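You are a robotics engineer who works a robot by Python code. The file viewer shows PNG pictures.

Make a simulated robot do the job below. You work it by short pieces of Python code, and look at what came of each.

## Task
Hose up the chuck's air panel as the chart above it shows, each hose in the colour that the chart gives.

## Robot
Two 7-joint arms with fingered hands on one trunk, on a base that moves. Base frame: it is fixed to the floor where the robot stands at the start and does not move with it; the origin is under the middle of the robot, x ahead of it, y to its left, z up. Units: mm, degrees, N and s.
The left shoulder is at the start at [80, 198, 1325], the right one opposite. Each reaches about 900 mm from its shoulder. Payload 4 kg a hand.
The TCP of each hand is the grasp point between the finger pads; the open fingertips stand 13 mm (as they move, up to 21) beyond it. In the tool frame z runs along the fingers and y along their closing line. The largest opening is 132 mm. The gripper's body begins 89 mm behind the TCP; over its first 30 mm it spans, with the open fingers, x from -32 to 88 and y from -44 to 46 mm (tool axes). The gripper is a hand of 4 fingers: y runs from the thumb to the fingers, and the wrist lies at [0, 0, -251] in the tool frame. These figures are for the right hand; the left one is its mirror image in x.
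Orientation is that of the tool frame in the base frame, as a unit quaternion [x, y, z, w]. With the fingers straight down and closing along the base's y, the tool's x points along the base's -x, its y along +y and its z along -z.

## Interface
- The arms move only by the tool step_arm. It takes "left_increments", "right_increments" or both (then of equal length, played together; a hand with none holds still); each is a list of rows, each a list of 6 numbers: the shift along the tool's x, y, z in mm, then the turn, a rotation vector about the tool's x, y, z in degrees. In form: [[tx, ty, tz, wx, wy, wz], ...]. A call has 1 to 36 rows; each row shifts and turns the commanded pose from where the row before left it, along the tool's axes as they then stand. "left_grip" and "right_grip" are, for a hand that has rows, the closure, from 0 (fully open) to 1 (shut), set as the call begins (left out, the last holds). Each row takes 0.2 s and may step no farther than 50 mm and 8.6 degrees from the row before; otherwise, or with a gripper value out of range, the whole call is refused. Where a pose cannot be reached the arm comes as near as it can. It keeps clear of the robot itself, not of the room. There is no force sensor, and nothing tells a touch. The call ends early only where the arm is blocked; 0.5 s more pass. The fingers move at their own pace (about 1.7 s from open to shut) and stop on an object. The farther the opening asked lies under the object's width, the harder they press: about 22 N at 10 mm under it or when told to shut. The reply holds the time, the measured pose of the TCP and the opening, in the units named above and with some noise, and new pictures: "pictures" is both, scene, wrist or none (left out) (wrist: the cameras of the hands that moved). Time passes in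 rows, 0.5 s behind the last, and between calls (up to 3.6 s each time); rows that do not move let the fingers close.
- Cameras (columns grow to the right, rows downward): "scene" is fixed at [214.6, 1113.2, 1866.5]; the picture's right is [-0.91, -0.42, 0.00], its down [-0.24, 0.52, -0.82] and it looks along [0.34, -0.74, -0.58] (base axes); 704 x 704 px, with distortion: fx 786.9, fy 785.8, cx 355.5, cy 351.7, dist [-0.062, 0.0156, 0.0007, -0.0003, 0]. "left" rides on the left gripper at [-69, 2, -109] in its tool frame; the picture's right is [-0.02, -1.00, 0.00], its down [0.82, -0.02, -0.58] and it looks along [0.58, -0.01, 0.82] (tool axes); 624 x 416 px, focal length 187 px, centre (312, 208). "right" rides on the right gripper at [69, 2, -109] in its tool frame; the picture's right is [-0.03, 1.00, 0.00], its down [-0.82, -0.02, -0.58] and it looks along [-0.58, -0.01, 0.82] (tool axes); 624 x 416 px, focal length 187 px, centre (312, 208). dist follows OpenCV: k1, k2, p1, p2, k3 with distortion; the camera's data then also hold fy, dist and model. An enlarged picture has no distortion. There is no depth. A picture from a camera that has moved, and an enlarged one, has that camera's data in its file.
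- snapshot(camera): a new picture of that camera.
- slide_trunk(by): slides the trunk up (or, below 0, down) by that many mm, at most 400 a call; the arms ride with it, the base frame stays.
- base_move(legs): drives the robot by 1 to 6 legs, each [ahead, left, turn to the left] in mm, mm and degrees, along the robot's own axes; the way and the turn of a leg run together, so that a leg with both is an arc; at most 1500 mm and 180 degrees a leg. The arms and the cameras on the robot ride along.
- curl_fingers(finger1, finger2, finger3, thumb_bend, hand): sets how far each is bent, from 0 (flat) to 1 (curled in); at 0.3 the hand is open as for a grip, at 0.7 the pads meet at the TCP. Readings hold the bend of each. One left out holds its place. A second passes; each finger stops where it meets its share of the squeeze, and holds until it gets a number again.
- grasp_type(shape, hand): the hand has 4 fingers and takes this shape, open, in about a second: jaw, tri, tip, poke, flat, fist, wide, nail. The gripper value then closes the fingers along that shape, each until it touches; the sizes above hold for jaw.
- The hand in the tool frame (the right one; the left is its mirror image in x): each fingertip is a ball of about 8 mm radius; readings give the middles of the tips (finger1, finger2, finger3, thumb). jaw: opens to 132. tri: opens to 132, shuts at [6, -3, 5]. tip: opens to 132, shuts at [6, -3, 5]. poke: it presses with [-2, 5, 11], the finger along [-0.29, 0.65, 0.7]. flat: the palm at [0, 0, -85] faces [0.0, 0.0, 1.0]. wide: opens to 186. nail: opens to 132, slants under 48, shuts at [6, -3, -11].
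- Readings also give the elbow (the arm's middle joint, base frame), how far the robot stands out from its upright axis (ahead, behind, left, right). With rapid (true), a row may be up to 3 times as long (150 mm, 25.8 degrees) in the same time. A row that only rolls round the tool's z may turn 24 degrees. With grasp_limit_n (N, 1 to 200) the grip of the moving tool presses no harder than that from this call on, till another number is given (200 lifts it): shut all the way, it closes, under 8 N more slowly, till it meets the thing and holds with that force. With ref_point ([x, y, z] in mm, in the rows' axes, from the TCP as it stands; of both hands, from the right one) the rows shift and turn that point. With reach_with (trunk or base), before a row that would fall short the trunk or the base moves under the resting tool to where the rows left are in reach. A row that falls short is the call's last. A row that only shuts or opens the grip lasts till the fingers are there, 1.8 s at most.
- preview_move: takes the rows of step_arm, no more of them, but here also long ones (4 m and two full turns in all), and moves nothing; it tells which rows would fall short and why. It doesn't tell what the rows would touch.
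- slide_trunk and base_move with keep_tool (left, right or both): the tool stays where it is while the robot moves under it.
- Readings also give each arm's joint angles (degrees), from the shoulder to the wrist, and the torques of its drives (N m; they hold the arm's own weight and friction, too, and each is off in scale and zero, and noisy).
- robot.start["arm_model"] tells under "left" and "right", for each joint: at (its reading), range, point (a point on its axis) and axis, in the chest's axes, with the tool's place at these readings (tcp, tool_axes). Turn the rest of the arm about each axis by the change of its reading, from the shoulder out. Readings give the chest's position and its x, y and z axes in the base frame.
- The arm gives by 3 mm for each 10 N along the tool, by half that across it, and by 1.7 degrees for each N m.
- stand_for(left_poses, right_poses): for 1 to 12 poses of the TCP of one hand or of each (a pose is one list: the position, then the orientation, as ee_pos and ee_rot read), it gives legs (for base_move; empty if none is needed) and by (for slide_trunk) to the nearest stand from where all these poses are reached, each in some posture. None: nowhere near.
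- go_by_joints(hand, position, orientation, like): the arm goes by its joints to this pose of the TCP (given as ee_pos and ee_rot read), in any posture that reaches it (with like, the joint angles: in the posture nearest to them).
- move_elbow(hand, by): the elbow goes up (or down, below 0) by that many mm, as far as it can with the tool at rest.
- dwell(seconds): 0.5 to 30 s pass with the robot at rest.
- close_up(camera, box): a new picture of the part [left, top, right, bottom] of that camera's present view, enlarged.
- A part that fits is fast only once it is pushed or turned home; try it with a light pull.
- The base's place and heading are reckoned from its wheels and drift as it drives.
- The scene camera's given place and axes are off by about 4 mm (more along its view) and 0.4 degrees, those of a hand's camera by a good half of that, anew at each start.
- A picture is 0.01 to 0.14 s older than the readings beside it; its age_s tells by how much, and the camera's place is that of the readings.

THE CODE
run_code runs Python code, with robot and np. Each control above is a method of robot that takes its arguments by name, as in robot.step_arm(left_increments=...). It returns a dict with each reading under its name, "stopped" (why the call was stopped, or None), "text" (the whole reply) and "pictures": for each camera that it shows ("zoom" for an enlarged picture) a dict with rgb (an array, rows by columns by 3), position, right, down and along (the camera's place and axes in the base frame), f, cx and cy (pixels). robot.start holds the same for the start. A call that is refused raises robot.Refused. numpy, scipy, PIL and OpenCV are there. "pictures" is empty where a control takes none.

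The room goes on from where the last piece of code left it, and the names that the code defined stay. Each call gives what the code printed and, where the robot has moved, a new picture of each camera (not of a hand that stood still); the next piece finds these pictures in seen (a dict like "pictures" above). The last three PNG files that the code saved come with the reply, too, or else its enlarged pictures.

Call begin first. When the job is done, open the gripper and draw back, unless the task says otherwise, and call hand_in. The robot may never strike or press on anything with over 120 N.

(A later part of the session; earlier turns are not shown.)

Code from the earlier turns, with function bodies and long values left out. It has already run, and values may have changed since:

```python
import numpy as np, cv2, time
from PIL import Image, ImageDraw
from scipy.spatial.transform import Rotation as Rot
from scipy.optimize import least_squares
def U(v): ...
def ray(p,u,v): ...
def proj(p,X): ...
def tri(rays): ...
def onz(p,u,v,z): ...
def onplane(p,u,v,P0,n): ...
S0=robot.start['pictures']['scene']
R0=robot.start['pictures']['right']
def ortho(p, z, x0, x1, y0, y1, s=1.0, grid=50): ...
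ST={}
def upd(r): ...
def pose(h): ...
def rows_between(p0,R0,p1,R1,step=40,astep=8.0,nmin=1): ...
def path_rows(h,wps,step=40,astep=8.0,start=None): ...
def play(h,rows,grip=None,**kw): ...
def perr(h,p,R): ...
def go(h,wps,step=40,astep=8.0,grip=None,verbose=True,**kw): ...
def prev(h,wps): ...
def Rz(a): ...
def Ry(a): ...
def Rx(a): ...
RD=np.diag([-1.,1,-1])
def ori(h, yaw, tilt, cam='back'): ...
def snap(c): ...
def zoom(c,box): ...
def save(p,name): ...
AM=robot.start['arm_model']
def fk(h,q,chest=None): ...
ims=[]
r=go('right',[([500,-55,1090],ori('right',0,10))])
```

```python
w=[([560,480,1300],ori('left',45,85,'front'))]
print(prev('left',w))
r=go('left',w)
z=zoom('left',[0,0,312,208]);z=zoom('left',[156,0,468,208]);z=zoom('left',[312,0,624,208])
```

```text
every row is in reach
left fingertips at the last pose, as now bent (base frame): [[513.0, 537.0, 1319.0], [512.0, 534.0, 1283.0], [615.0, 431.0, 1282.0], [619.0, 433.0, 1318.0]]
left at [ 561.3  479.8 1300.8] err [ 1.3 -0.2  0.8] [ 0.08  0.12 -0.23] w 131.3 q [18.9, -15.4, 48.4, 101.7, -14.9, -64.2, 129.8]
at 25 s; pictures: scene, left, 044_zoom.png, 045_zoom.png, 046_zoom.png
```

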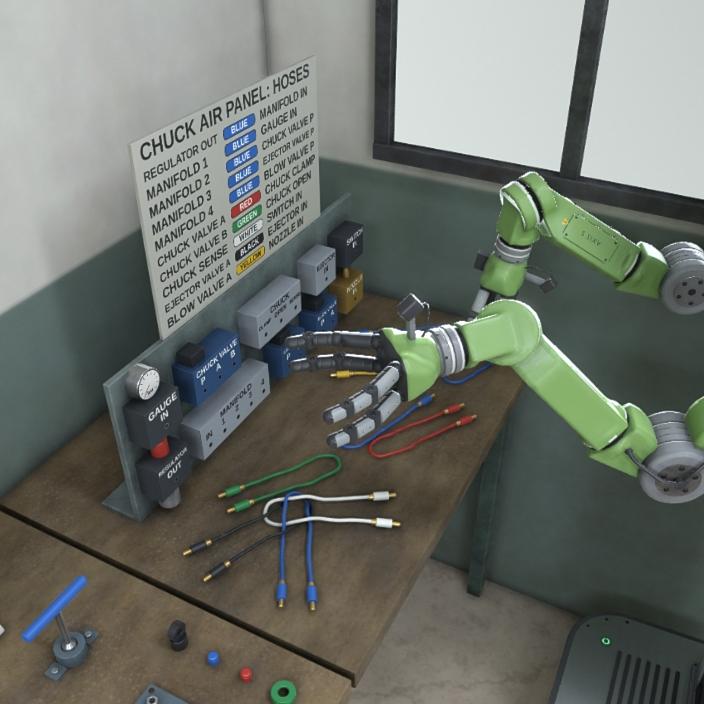

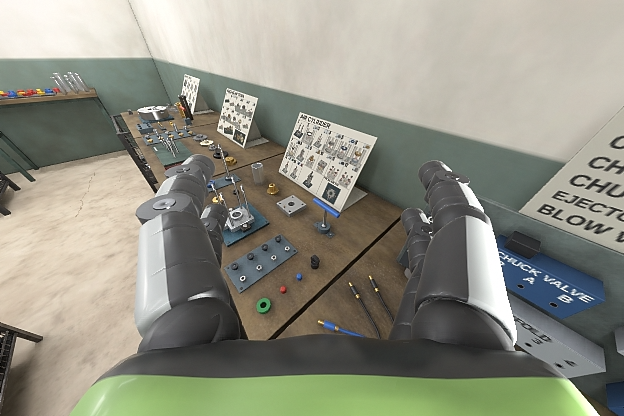

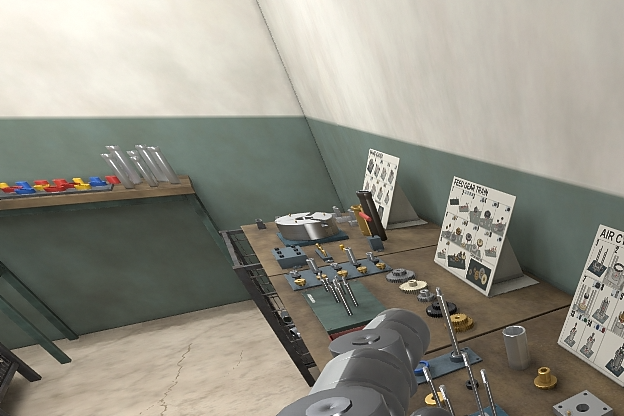

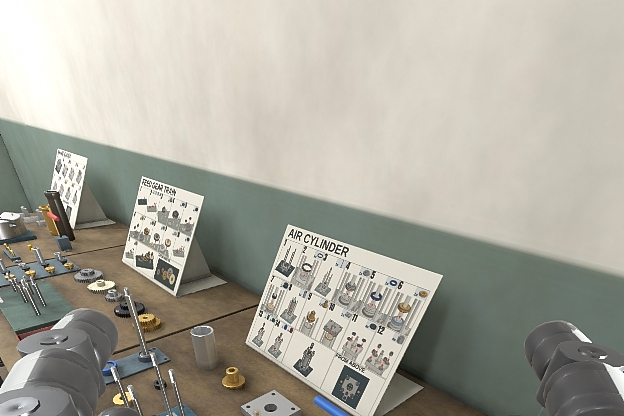

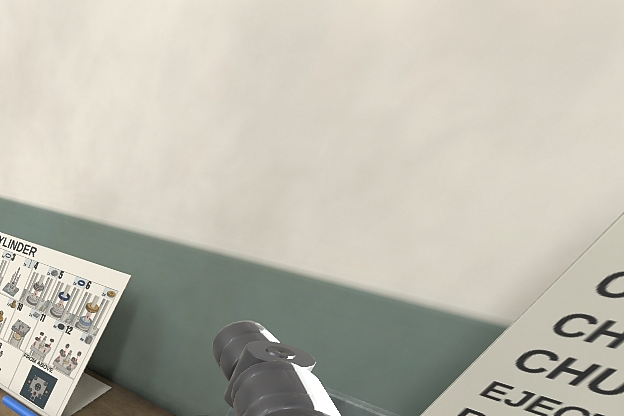

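```python
lib3 = r'''
def chest_of(bx=None,by=None,hd=None,z=None):
    b=ST['robot x, y, heading']
    return np.array([(b[0] if bx is None else bx)+2,b[1] if by is None else by,ST['chest position'][2] if z is None else z]),Rz(b[2] if hd is None else hd)
def ik(h,p,R,q0,chest=None,margin=2,w=0.02):
    rg=np.array(AM[h]['range']); lo=rg[:,0]+margin; hi=rg[:,1]-margin
    q0=np.clip(np.array(q0,float),lo+1e-3,hi-1e-3)
    def f(q):
        a,B,_=fk(h,q,chest)
        return np.r_[a-p,np.degrees(Rot.from_matrix(B@R.T).as_rotvec())*4,(q-q0)*w]
    s=least_squares(f,q0,bounds=(lo,hi),max_nfev=60)
    return s.x,np.linalg.norm(s.fun[:6])
def planeview(p,O,ex,ey,a0,a1,b0,b1,s=4.0,grid=10,lab=True):
    # picture of the plane O+a*ex+b*ey ; a to the right, b downward
    W=int((a1-a0)*s); H=int((b1-b0)*s)
    rr,cc=np.mgrid[0:H,0:W]
    X=np.array(O,float)+(a0+cc.reshape(-1,1)/s)*np.array(ex,float)+(b0+rr.reshape(-1,1)/s)*np.array(ey,float)
    uv=proj(p,X).reshape(H,W,2).astype(np.float32)
    bad=((X-p['position'])@p['along']<1).reshape(H,W); uv[bad]=-10
    im=Image.fromarray(cv2.remap(np.ascontiguousarray(p['rgb']),uv[...,0],uv[...,1],cv2.INTER_CUBIC))
    if grid:
        d=ImageDraw.Draw(im,'RGBA')
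        for a in range(int(np.ceil(a0/grid))*grid,int(a1)+1,grid):
            d.line([((a-a0)*s,0),((a-a0)*s,H)],fill=(255,255,255,110 if a==0 else 45)); d.text(((a-a0)*s+1,2),str(a),fill=(255,255,0))
        for b in range(int(np.ceil(b0/grid))*grid,int(b1)+1,grid):
            d.line([(0,(b-b0)*s),(W,(b-b0)*s)],fill=(255,255,255,110 if b==0 else 45)); d.text((2,(b-b0)*s),str(b),fill=(255,255,0))
    return im
'''
open('lib3.py','w').write(lib3); exec(lib3)
P=np.array([560,450,1130.]); y=U(S0['position']-(P+[0,0,60])); x=U(np.cross(y,[0,0,-1])); z=np.cross(x,y)
Rside=np.stack([x,y,z],1); print(Rside)
w=[(P,Rside)]
print(prev('left',w))
```

```text
[[-0.89 -0.34 -0.31]
 [-0.46  0.66  0.6 ]
 [-0.    0.67 -0.74]]
every row is in reach
left fingertips at the last pose, as now bent (base frame): [[549.0, 510.0, 1176.0], [517.0, 492.0, 1175.0], [568.0, 397.0, 1077.0], [600.0, 413.0, 1076.0]]
at 25 s; pictures: scene
```

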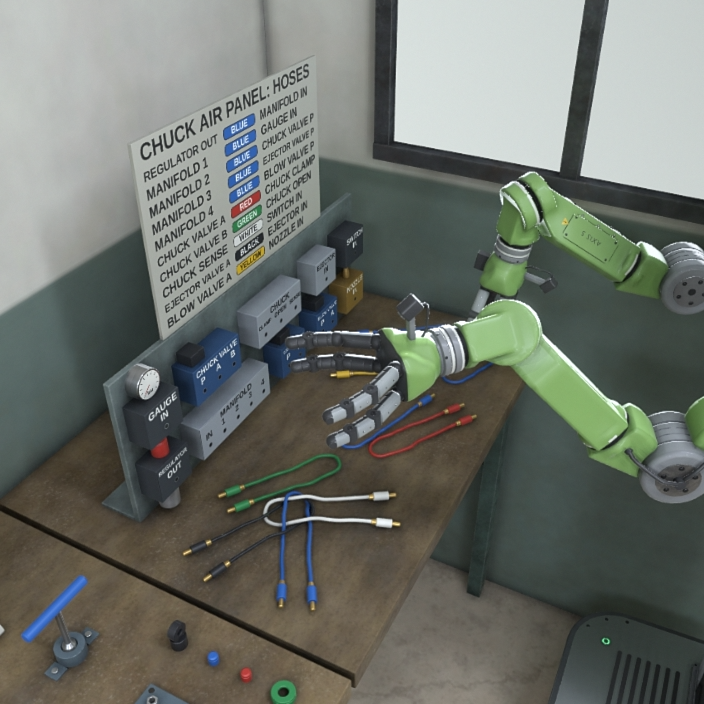

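```python
r=go('left',w,grip=0.88)
p,R=pose('left'); s=snap('scene'); c=proj(s,p-R[:,2]*140)
z=zoom('scene',[c[0]-170,c[1]-170,c[0]+170,c[1]+170])
planeview(z,p,R[:,0],R[:,2],-120,120,-330,30,s=2.8,grid=20).save('outline.png')
```

```text
left at [ 559.8  451.5 1130.1] err [-0.2  1.5  0.1] [-0.02  0.07  0.29] w 15.6 q [10.5, 31.9, 45.2, 27.9, 15.9, -147.5, 152.3]
at 28 s; pictures: scene, left, outline.png
```

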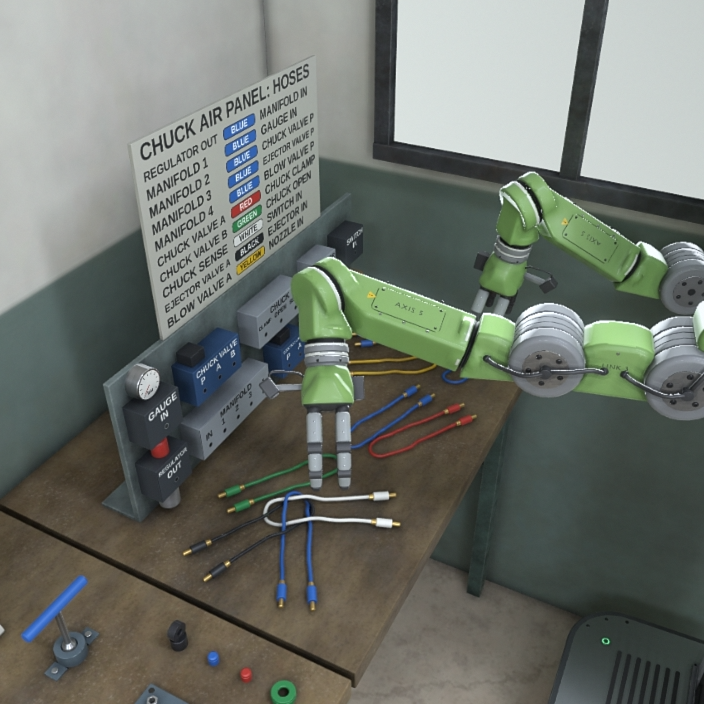

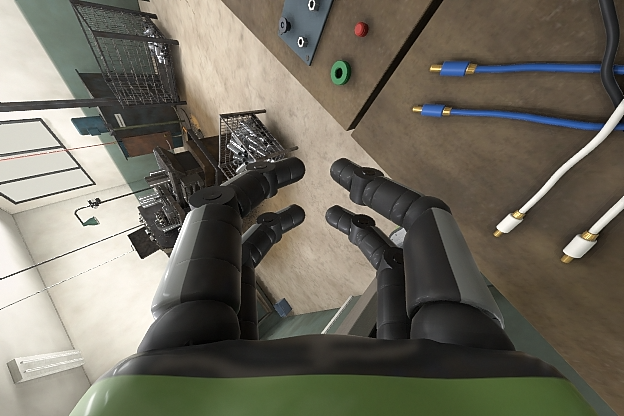

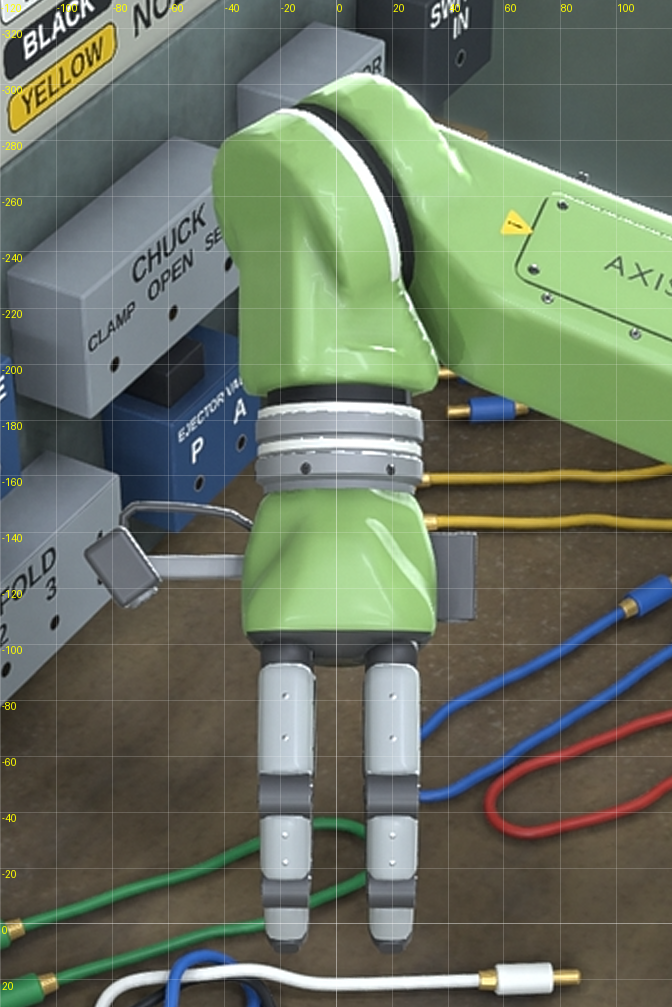

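```python
for h,sg in (('left',1),):
  for zt in (901,950,1050,1100):
    out=[]
    for x in range(250,760,30):
        q,e=ik(h,np.array([x,198*sg,zt]),ori(h,0,0),[0,-10,70,60,70,-140,-40])
        out.append((x,int(e)))
    print(zt,out)
r=go('left',[([600,300,1100],ori('left',0,40,'front'))],grip=0.3)
L1=snap('left'); zl=zoom('left',[220,0,430,140])
S1=snap('scene')
```

```text
901 [(250, 0), (280, 0), (310, 0), (340, 0), (370, 0), (400, 0), (430, 0), (460, 0), (490, 0), (520, 0), (550, 0), (580, 0), (610, 0), (640, 0), (670, 0), (700, 17), (730, 37)]
950 [(250, 0), (280, 0), (310, 0), (340, 0), (370, 0), (400, 0), (430, 0), (460, 0), (490, 0), (520, 0), (550, 0), (580, 0), (610, 0), (640, 0), (670, 0), (700, 4), (730, 24)]
1050 [(250, 9), (280, 4), (310, 0), (340, 0), (370, 0), (400, 0), (430, 0), (460, 0), (490, 0), (520, 0), (550, 0), (580, 0), (610, 0), (640, 0), (670, 0), (700, 0), (730, 7)]
1100 [(250, 41), (280, 37), (310, 28), (340, 16), (370, 18), (400, 17), (430, 13), (460, 6), (490, 0), (520, 0), (550, 0), (580, 0), (610, 0), (640, 0), (670, 0), (700, 0), (730, 2)]
left at [ 598.7  296.8 1099. ] err [-1.3 -3.2 -1. ] [ 0.   -0.13  0.  ] w 92.4 q [15.5, -16.0, 58.2, 80.6, 41.1, -100.8, 108.1]
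at 30 s; pictures: scene, left, 056_zoom.png
```

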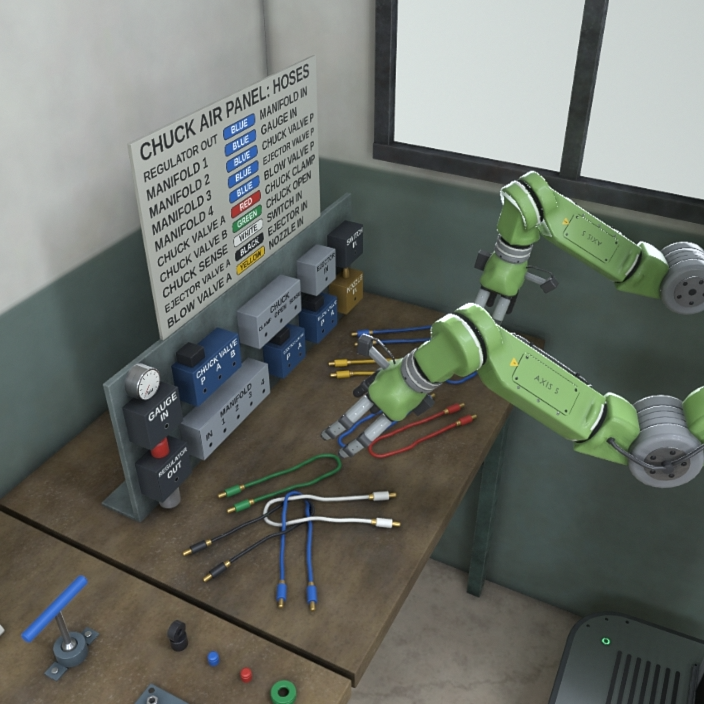

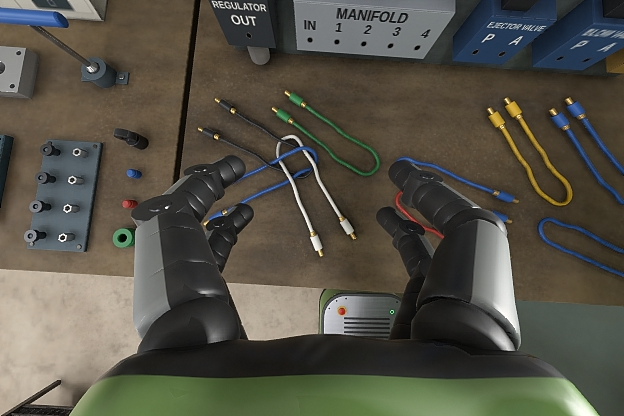

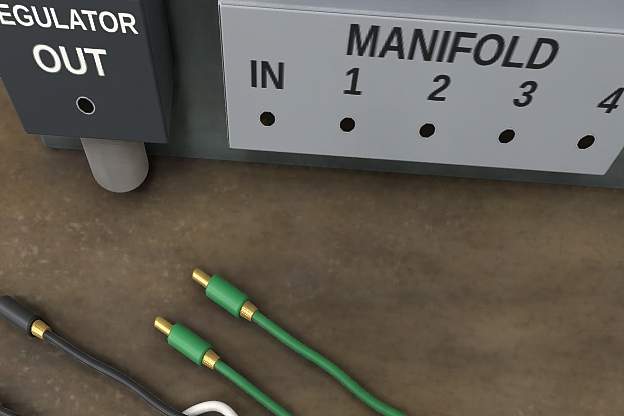

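```python
w=[([430,300,1050],ori('left',0,5,'front')),(None,Rz(-90)@RD),(None,ori('left',0,0))]
print(prev('left',w))
r=go('left',w)
r=go('right',[([430,-120,1050],ori('right',0,0))],grip=0.3)
r=upd(robot.base_move(legs=[[220,0,0]])); print(r['text'])
```

```text
every row is in reach
left fingertips at the last pose, as now bent (base frame): [[414.0, 247.0, 1046.0], [450.0, 247.0, 1045.0], [450.0, 355.0, 1045.0], [414.0, 355.0, 1046.0]]
left at [ 431.1  301.8 1051.2] err [1.1 1.8 1.2] [-0.11  0.11 -0.11] w 92.4 q [16.5, -28.2, 78.3, 65.1, 65.9, -154.7, -40.6]
right at [ 427.5 -119.6 1051.9] err [-2.5  0.4  1.9] [ 0.11 -0.34 -0.11] w 90.3 q [-12.6, -32.1, 81.3, 65.7, 116.1, 152.5, 38.8]
time_s: 40.6
left_ee_pos: [656.5, 298.6, 1052.9]
left_ee_rot: [1.0, -0.001, -0.003, 0.001]
left_width: 92.4
left_shape: jaw
left_bend: [0.42, 0.42, 0.42, 0.43]
left_fingertips: [[-17.6, 53.5, 5.1], [17.6, 53.4, 6.0], [19.0, -54.3, 5.5], [-18.1, -54.2, 4.7]]
left_joint angles: [16.5, -28.3, 79.2, 64.6, 66.3, -155.1, -40.1]
left_joint torques: [0.55, 7.74, 12.53, 6.62, 0.25, 0.05, 0.12]
left_elbow: [370.7, 216.5, 1203.2]
right_ee_pos: [652.6, -122.7, 1054.8]
right_ee_rot: [0.004, 1.0, 0.001, 0.003]
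right_width: 91.0
right_shape: jaw
right_bend: [0.42, 0.42, 0.42, 0.43]
right_fingertips: [[17.4, 53.8, 5.2], [-17.9, 54.0, 4.7], [-17.3, -54.2, 4.3], [18.6, -54.3, 5.0]]
right_joint angles: [-12.5, -32.2, 81.9, 65.3, 115.7, 152.9, 38.4]
right_joint torques: [0.2, 6.79, 17.75, 4.09, -0.08, 0.19, -0.1]
right_elbow: [362.4, -184.1, 1210.6]
trunk travel left (down, up): [-842.0, -2.0]
robot x, y, heading: [224.0, -0.4, -0.1]
stands out: [495.0, 275.0, 376.0, 281.0]
chest position: [227.1, 1.5, 1433.0]
chest axes: [[1.0, -0.005, -0.0032], [0.005, 1.0, -0.0004], [0.0032, 0.0004, 1.0]]
at 41 s; pictures: scene, right, left
```

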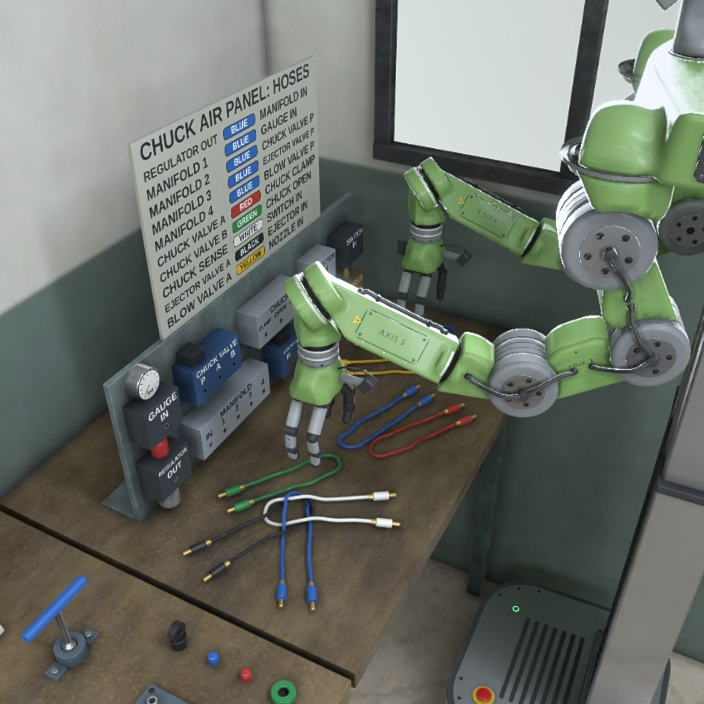

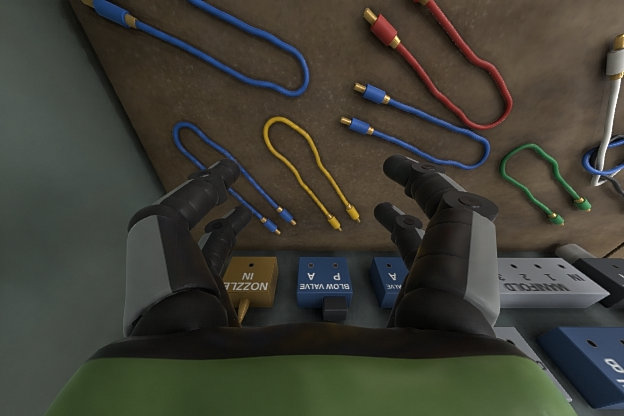

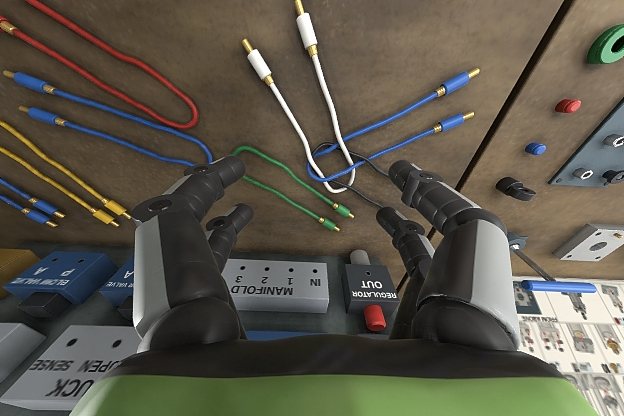

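```python
n=U([1,-0.04,0]); P0=np.array([914,446,888.])
for uv in [(104,383),(165,340),(130,144),(316,56),(350,193),(321,216)]:
    print(uv,onplane(S0,*uv,P0,n))
for uv in [(0,498),(60,455),(110,412),(0,440)]: print(uv,onz(S0,*uv,888))
w=[([700,400,1100],None),([760,430,1300],ori('left',0,70,'back')),(None,Rz(0)@Ry(-70)@Rz(-90)@RD),(None,ori('left',0,70,'front')),([1080,430,1300],None)]
print(prev('left',w))
```

```text
(104, 383) [ 914.53  459.16 1186.27]
(165, 340) [ 909.06  322.51 1177.68]
(130, 144) [ 909.27  327.78 1496.43]
(316, 56) [ 889.29 -171.68 1495.43]
(350, 193) [ 884.13 -300.87 1179.35]
(321, 216) [ 889.18 -174.46 1178.84]
(0, 498) [1171.47  509.98  888.  ]
(60, 455) [1152.46  380.14  888.  ]
(110, 412) [1149.13  241.79  888.  ]
(0, 440) [1285.04  397.1   888.  ]
every row is in reach
left fingertips at the last pose, as now bent (base frame): [[1088.0, 484.0, 1319.0], [1077.0, 484.0, 1285.0], [1077.0, 376.0, 1285.0], [1088.0, 376.0, 1319.0]]
at 41 s; pictures: scene
```

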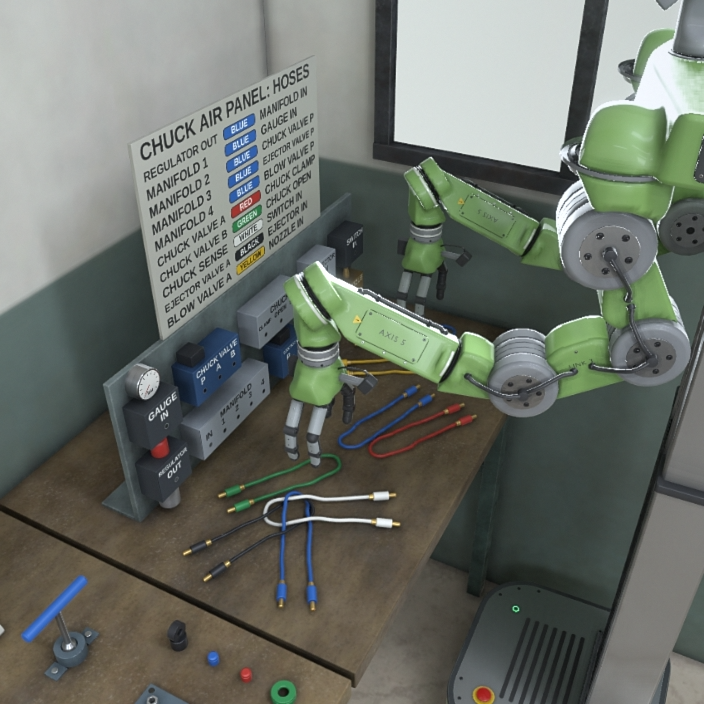

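```python
w=[([700,400,1100],None),([760,450,1310],ori('left',0,70,'back')),(None,Rz(0)@Ry(-70)@Rz(-90)@RD),(None,ori('left',0,70,'front')),([1065,450,1310],None)]
r=go('left',w,grip=0.9)
z=zoom('left',[312,0,624,208])
```

```text
left at [1064.   449.6 1311.4] err [-1.  -0.4  1.4] [-0.19 -0.46 -0.13] w 12.5 q [26.2, 41.5, 46.0, 24.5, 48.6, -56.7, 72.4]
at 51 s; pictures: scene, left, 068_zoom.png
```

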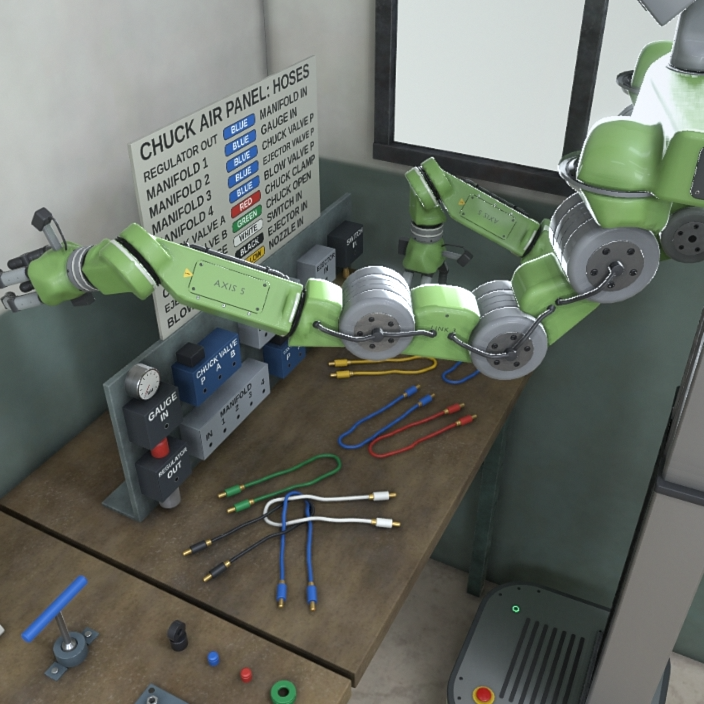

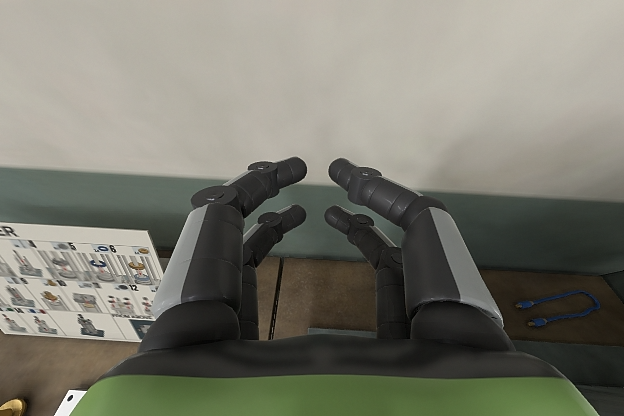

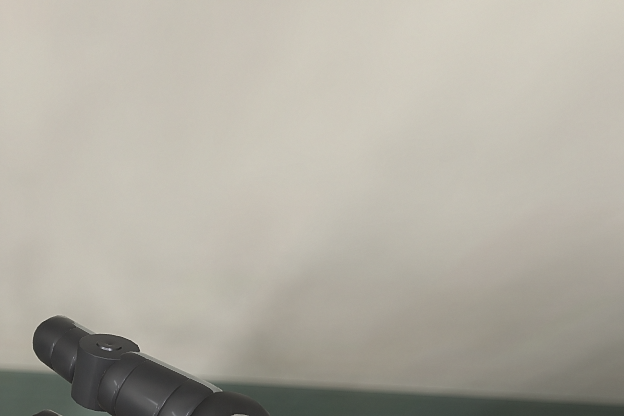

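```python
LB=snap('left'); zb=zoom('left',[474,250,624,350])
for uv in [(516,306),(527,324),(600,303),(583,291),(601,275),(624,346),(310,329),(282,258),(490,270)]: print(uv,onz(LB,*uv,893))
ortho(LB,892,850,1250,-450,600,1.3).save('map.png')
```

```text
(516, 306) [1055.55  -83.34  893.  ]
(527, 324) [1016.39  -85.86  893.  ]
(600, 303) [1065.04 -312.65  893.  ]
(583, 291) [1093.93 -291.72  893.  ]
(601, 275) [1137.35 -380.98  893.  ]
(624, 346) [ 974.65 -288.27  893.  ]
(310, 329) [1001.66  443.    893.  ]
(282, 258) [1171.54  525.44  893.  ]
(490, 270) [1146.58  -65.82  893.  ]
at 51 s; pictures: map.png
```

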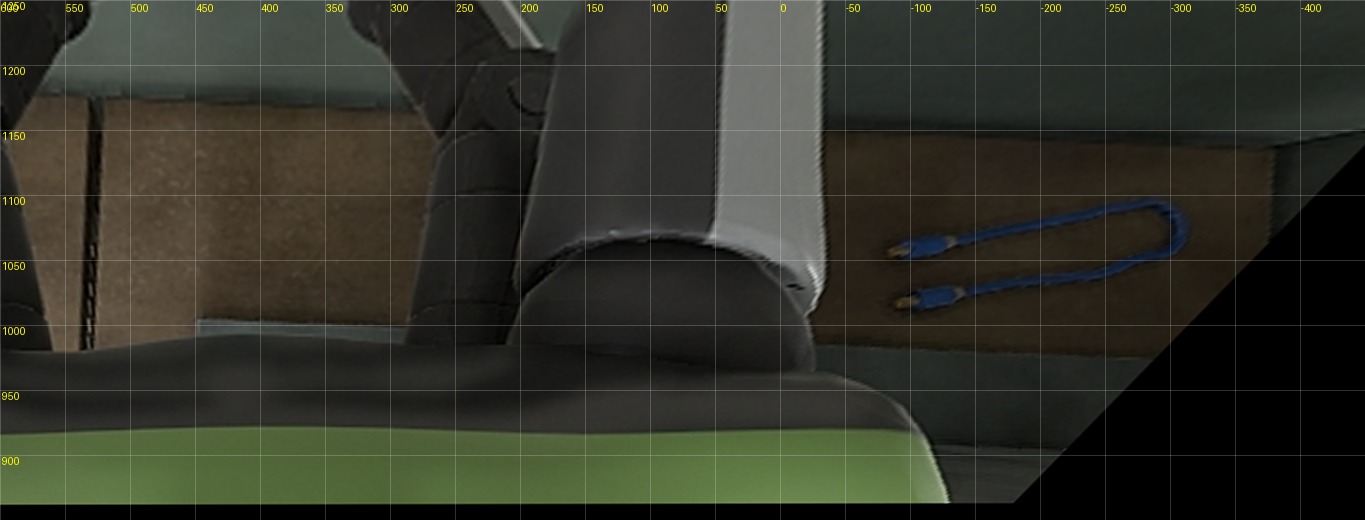

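```python
r=go('left',[([760,450,1310],None),([640,200,1050],ori('left',0,5,'front'))],grip=0.0)
La=snap('left')
r=go('left',[([560,380,1020],ori('left',20,0,'front'))])
Lb=snap('left')
save(Image.fromarray(np.vstack([cv2.resize(La['rgb'],None,fx=2,fy=2),cv2.resize(Lb['rgb'],None,fx=2,fy=2)])),'two.png')
```

```text
STOPPED stopped in row 12 (left hand): the arm was blocked (arm near the robot's body); the commanded pose is now the measured one
left at [ 736.8  405.1 1265.1] err [ 96.8 205.1 215.1] [  0.24 -53.67   0.01] w 131.0 q [43.6, -36.2, 91.9, 79.8, 68.4, -103.9, 93.6]
STOPPED stopped in row 2 (left hand): the arm was blocked (arm near the robot's body); the commanded pose is now the measured one
left at [ 733.5  404.8 1259.4] err [173.5  24.8 239.4] [ 10.1  -56.6  -17.94] w 131.0 q [43.6, -36.9, 92.2, 79.8, 68.2, -105.2, 94.5]
at 55 s; pictures: scene, left, two.png
```

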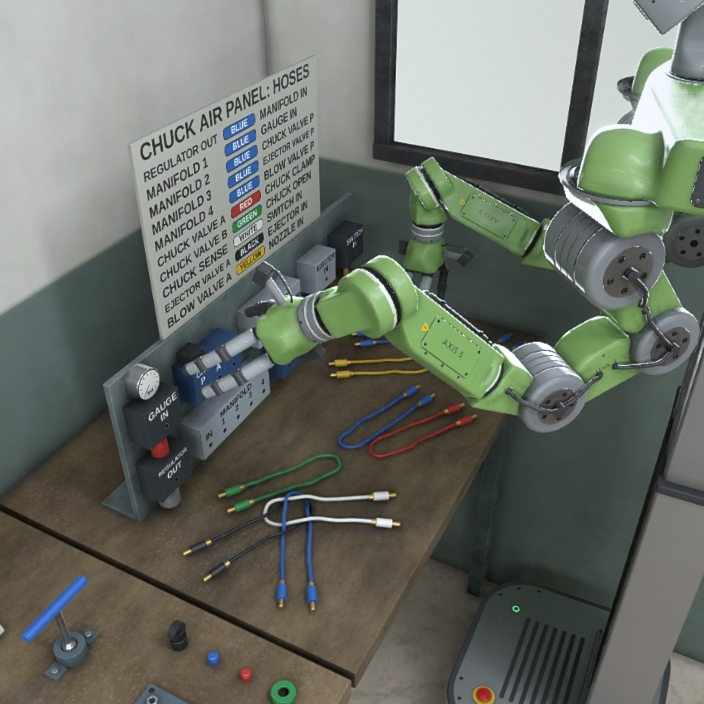

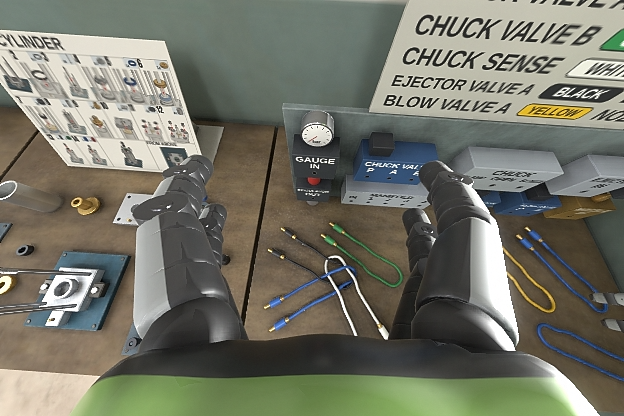

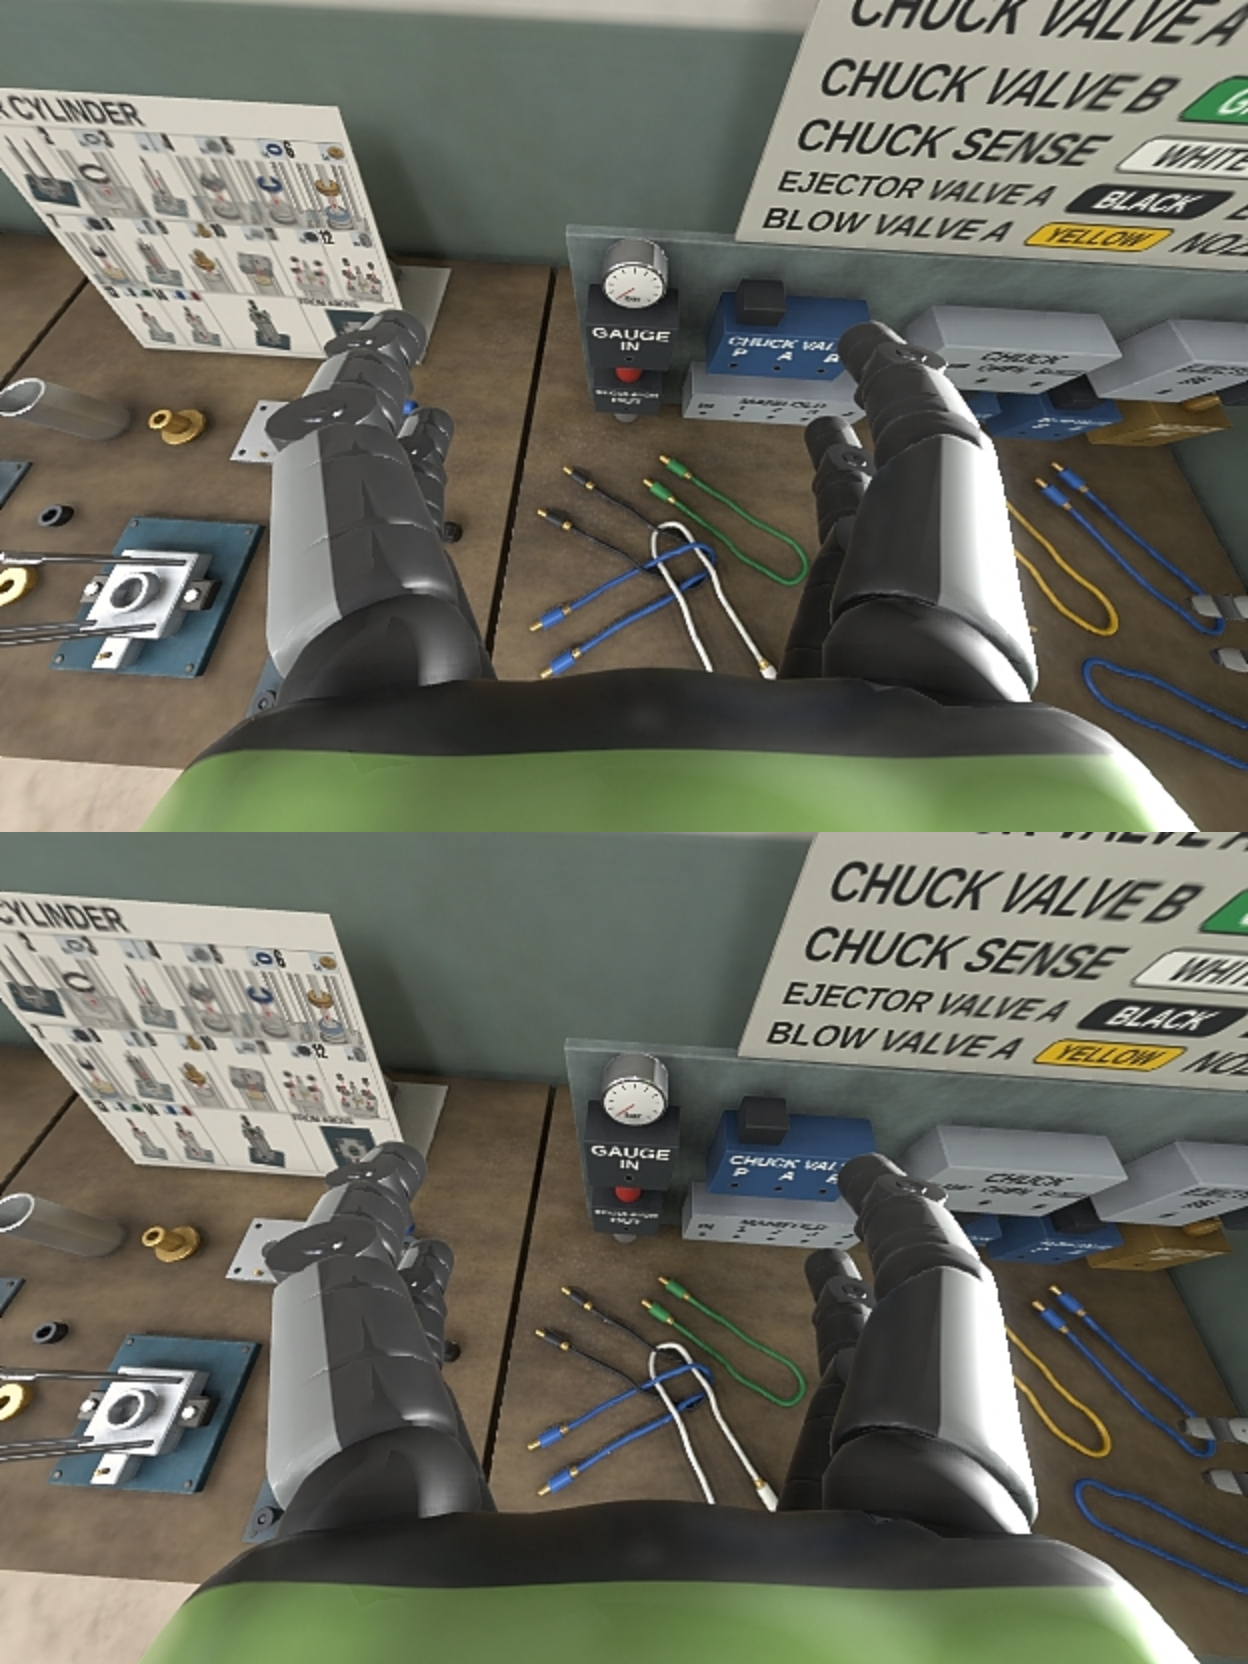

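```python
lib4 = r'''
class Halt(Exception): pass
def play(h,rows,grip=None,soft=False,**kw):
    r=None
    for i in range(0,len(rows),36):
        a={h+'_increments':rows[i:i+36]}
        if grip is not None: a[h+'_grip']=float(grip)
        r=upd(robot.step_arm(**a,**kw))
        if r['stopped']:
            print('STOPPED',r['stopped'],pose(h)[0],ST[h+'_joint angles'])
            if soft: break
            raise Halt(r['stopped'])
    return r
def gop(h,wps,**kw):
    t=prev(h,wps)
    if not t.startswith('every row'): print(t); raise Halt('preview')
    return go(h,wps,**kw)
def stack(ims,name,axis=0,sc=1):
    a=[(np.asarray(i['rgb']) if isinstance(i,dict) else np.asarray(i)) for i in ims]
    m=max(x.shape[1-axis] for x in a)
    a=[np.pad(x,((0,0),(0,m-x.shape[1]),(0,0))) if axis==0 else np.pad(x,((0,m-x.shape[0]),(0,0),(0,0))) for x in a]
    im=np.concatenate(a,axis)
    if sc!=1: im=cv2.resize(im,None,fx=sc,fy=sc,interpolation=cv2.INTER_CUBIC)
    if name: Image.fromarray(im).save(name)
    return im
'''
open('lib4.py','w').write(lib4); exec(lib4)
r=gop('left',[([770,380,1180],ori('left',0,40,'front')),([690,250,1050],ori('left',0,3,'front'))])
La=snap('left')
r=gop('left',[([620,400,1020],ori('left',30,0,'front'))])
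Lb=snap('left')
_=stack([La,Lb],'two.png',0,2)
```

```text
left at [ 689.7  249.2 1049.6] err [-0.3 -0.8 -0.4] [ 0.33 -0.32  0.35] w 131.0 q [8.3, -32.2, 96.2, 48.2, 54.0, -139.7, 136.1]
left at [ 622.4  402.5 1019.9] err [ 2.4  2.5 -0.1] [-0.25  0.05 -0.23] w 131.0 q [33.3, -31.9, 94.5, 44.6, 51.9, -136.9, 138.6]
at 59 s; pictures: scene, left, two.png
```

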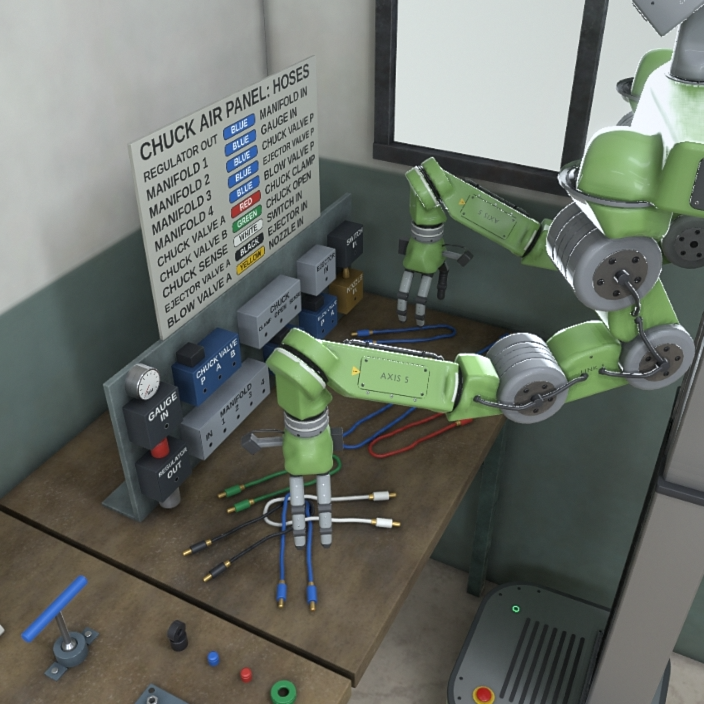

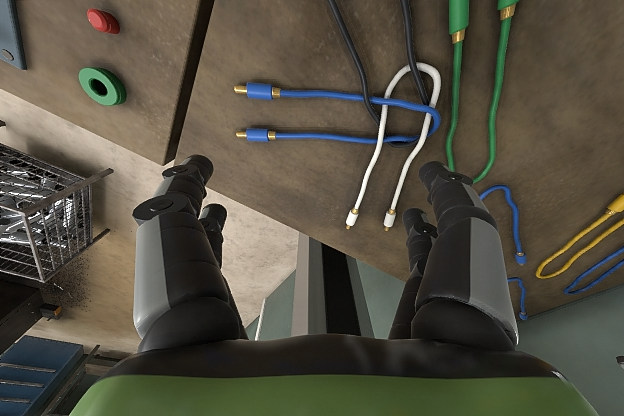

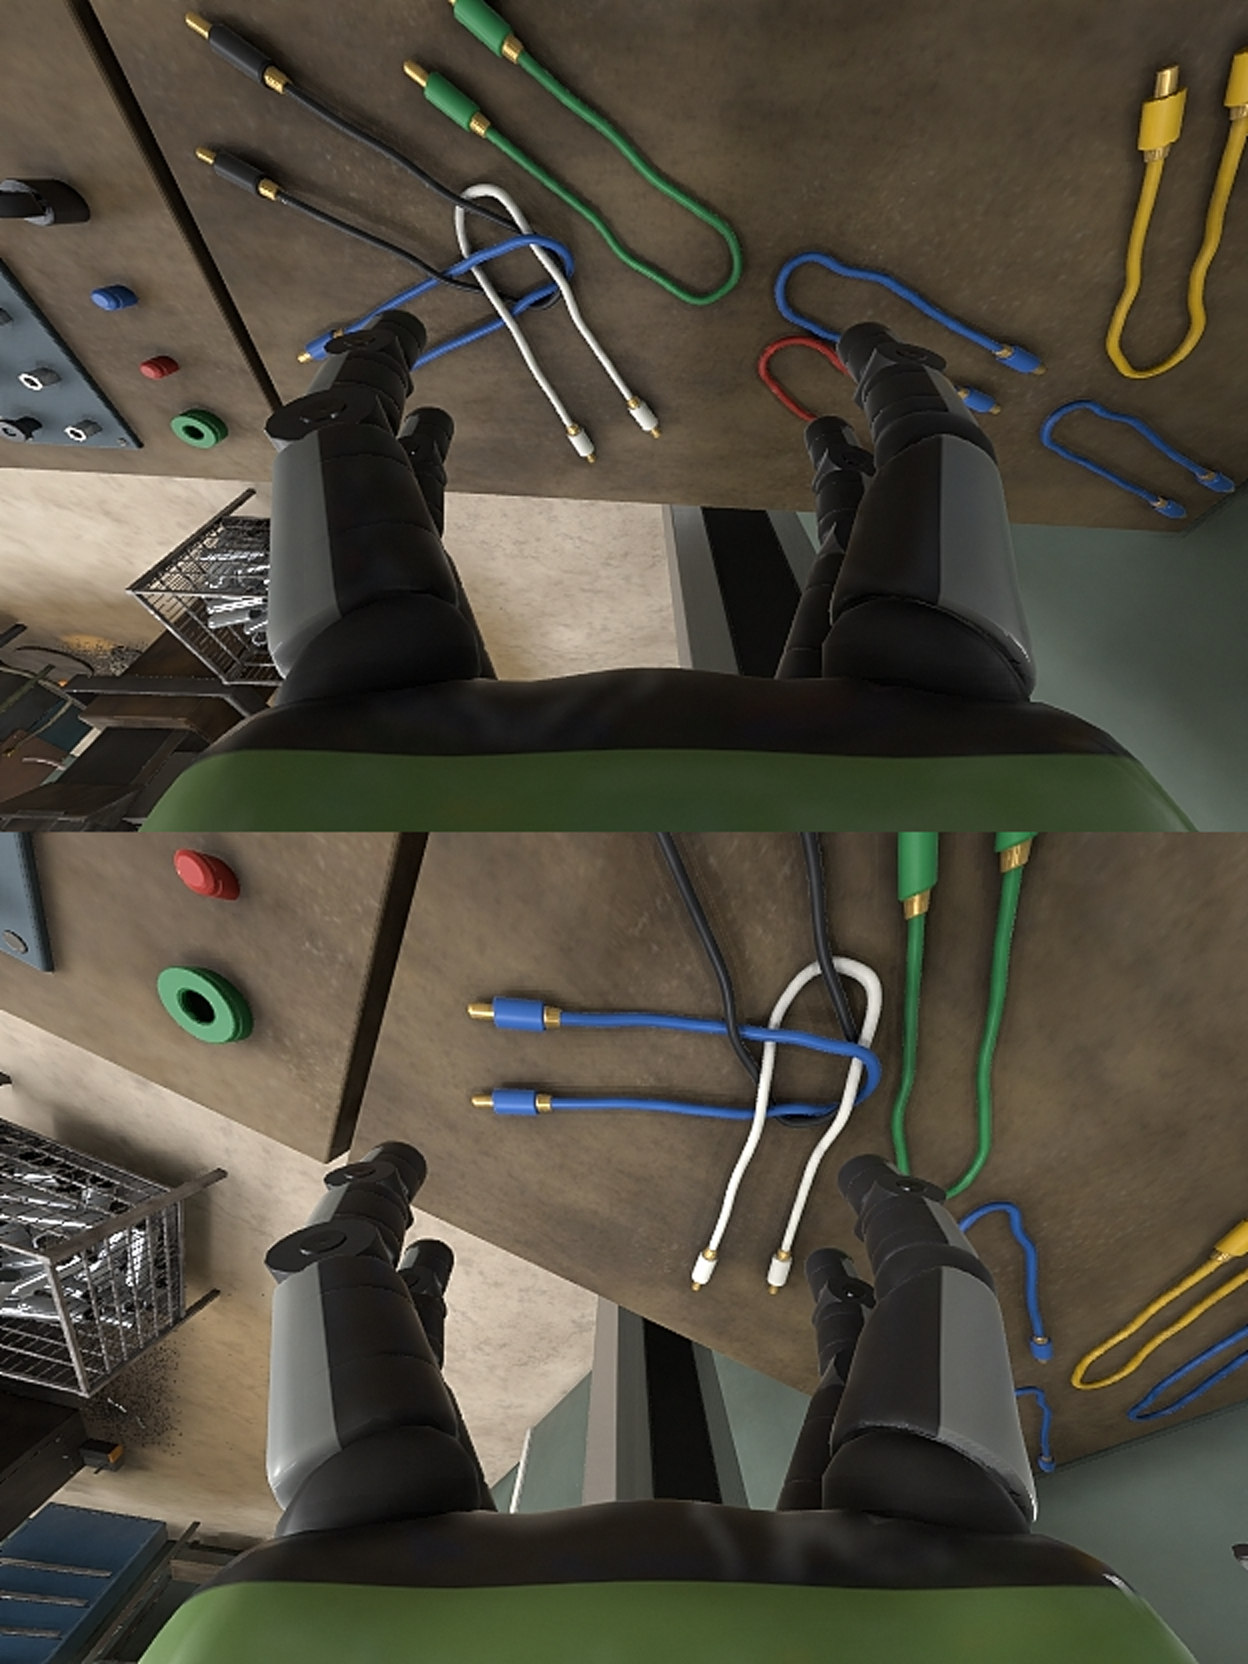

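```python
def tri2(rays):
    A=np.zeros((2,2)); b=np.zeros(2)
    for o,d in rays:
        d=U(d[:2]); M=np.eye(2)-np.outer(d,d); A+=M; b+=M@o[:2]
    return np.linalg.solve(A,b)
L0=robot.start['pictures']['left']
print('col L',tri2([ray(La,335.5,252.5),ray(Lb,309,236.5)]),'col R',tri2([ray(La,398.5,256),ray(Lb,356,259)]))
S2=snap('scene')
o,d=ray(S2,620,640); print('scene edge',o,d)
for uv in [(620,640),(600,690),(660,485),(690,380)]:
    o,d=ray(S2,*uv); print(uv,[o+d*(yy-o[1])/d[1] for yy in (90,0,-90)])
for uv in [(225,245),(330,252),(420,258),(592,267),(624,245)]: print('edge',onz(La,*uv,888))
print('leg foot',onz(S2,475,595,0),onz(R0,262,121,0),onz(R0,418,124,0),onz(R0,558,126,0))
print('wall floor',onz(R0,258,180,0),onz(R0,237,20,0),onz(S2,430,562,0),onz(S2,575,620,0))
for uv in [(255,0),(290,48),(360,48),(398,0)]: print('base',onz(R0,*uv,150),onz(R0,*uv,250))
z=zoom('scene',[430,380,704,704])
```

```text
col L [146.8  128.96] col R [ 147.12 -148.92]
scene edge [ 214.6 1113.2 1866.5] [-0.05 -0.62 -0.79]
(620, 640) [array([132.56,  90.  , 562.95]), array([125.35,   0.  , 448.29]), array([118.13, -90.  , 333.63])]
(600, 690) [array([137.96,  90.  , 388.04]), array([131.21,   0.  , 257.99]), array([124.47, -90.  , 127.95])]
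(660, 485) [array([149.3 ,  90.  , 969.56]), array([143.56,   0.  , 890.67]), array([137.82, -90.  , 811.77])]
(690, 380) [array([ 152.91,   90.  , 1180.81]), array([ 147.49,    0.  , 1120.5 ]), array([ 142.06,  -90.  , 1060.19])]
edge [489.07 415.54 888.  ]
edge [477.17 206.23 888.  ]
edge [466.48  18.46 888.  ]
edge [ 452.34 -357.43  888.  ]
edge [ 516.09 -367.73  888.  ]
leg foot [ 506.6  -331.77    0.  ] [ 506.99 -328.4     0.  ] [543.87 520.03   0.  ] [ 573.89 1291.26    0.  ]
wall floor [ 858.22 -418.07    0.  ] [ 114.95 -363.03    0.  ] [ 666.87 -390.85    0.  ] [ 224.55 -365.91    0.  ]
base [  94.61 -245.26  150.  ] [ 117.96 -224.93  250.  ]
base [ 224.67 -135.59  150.  ] [ 234.28 -126.84  250.  ]
base [231.63 135.07 150.  ] [240.51 115.24 250.  ]
base [107.39 251.47 150.  ] [129.39 219.34 250.  ]
at 59 s; pictures: 085_zoom.png
```

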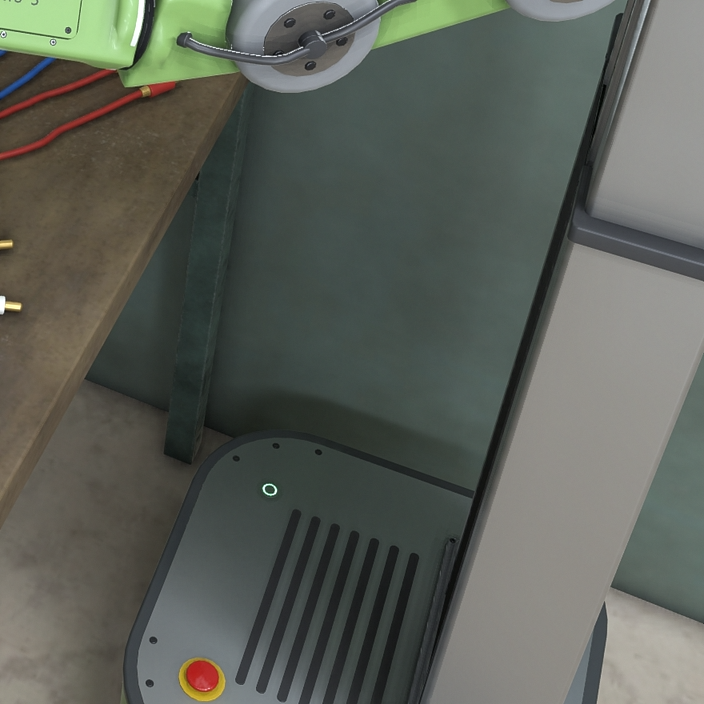

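```python
r=gop('right',[([720,-180,1150],ori('right',0,25)),([800,-250,1290],ori('right',0,55))],grip=0.85)
Ra=snap('right')
r=gop('right',[([830,-260,1290],ori('right',0,58))])
Rb=snap('right')
save(Image.fromarray(stack([Rb],None,0,2)),'two.png')
```

```text
right at [ 800.4 -251.7 1289. ] err [ 0.4 -1.7 -1. ] [ 0.11  0.08 -0.2 ] w 18.8 q [10.0, -15.1, 73.5, 92.9, 147.9, 119.2, 44.9]
right at [ 831.7 -258.9 1288.1] err [ 1.7  1.1 -1.9] [0.04 0.1  0.16] w 18.8 q [11.0, -11.8, 70.1, 89.8, 154.0, 110.3, 48.4]
at 63 s; pictures: scene, right, two.png
```

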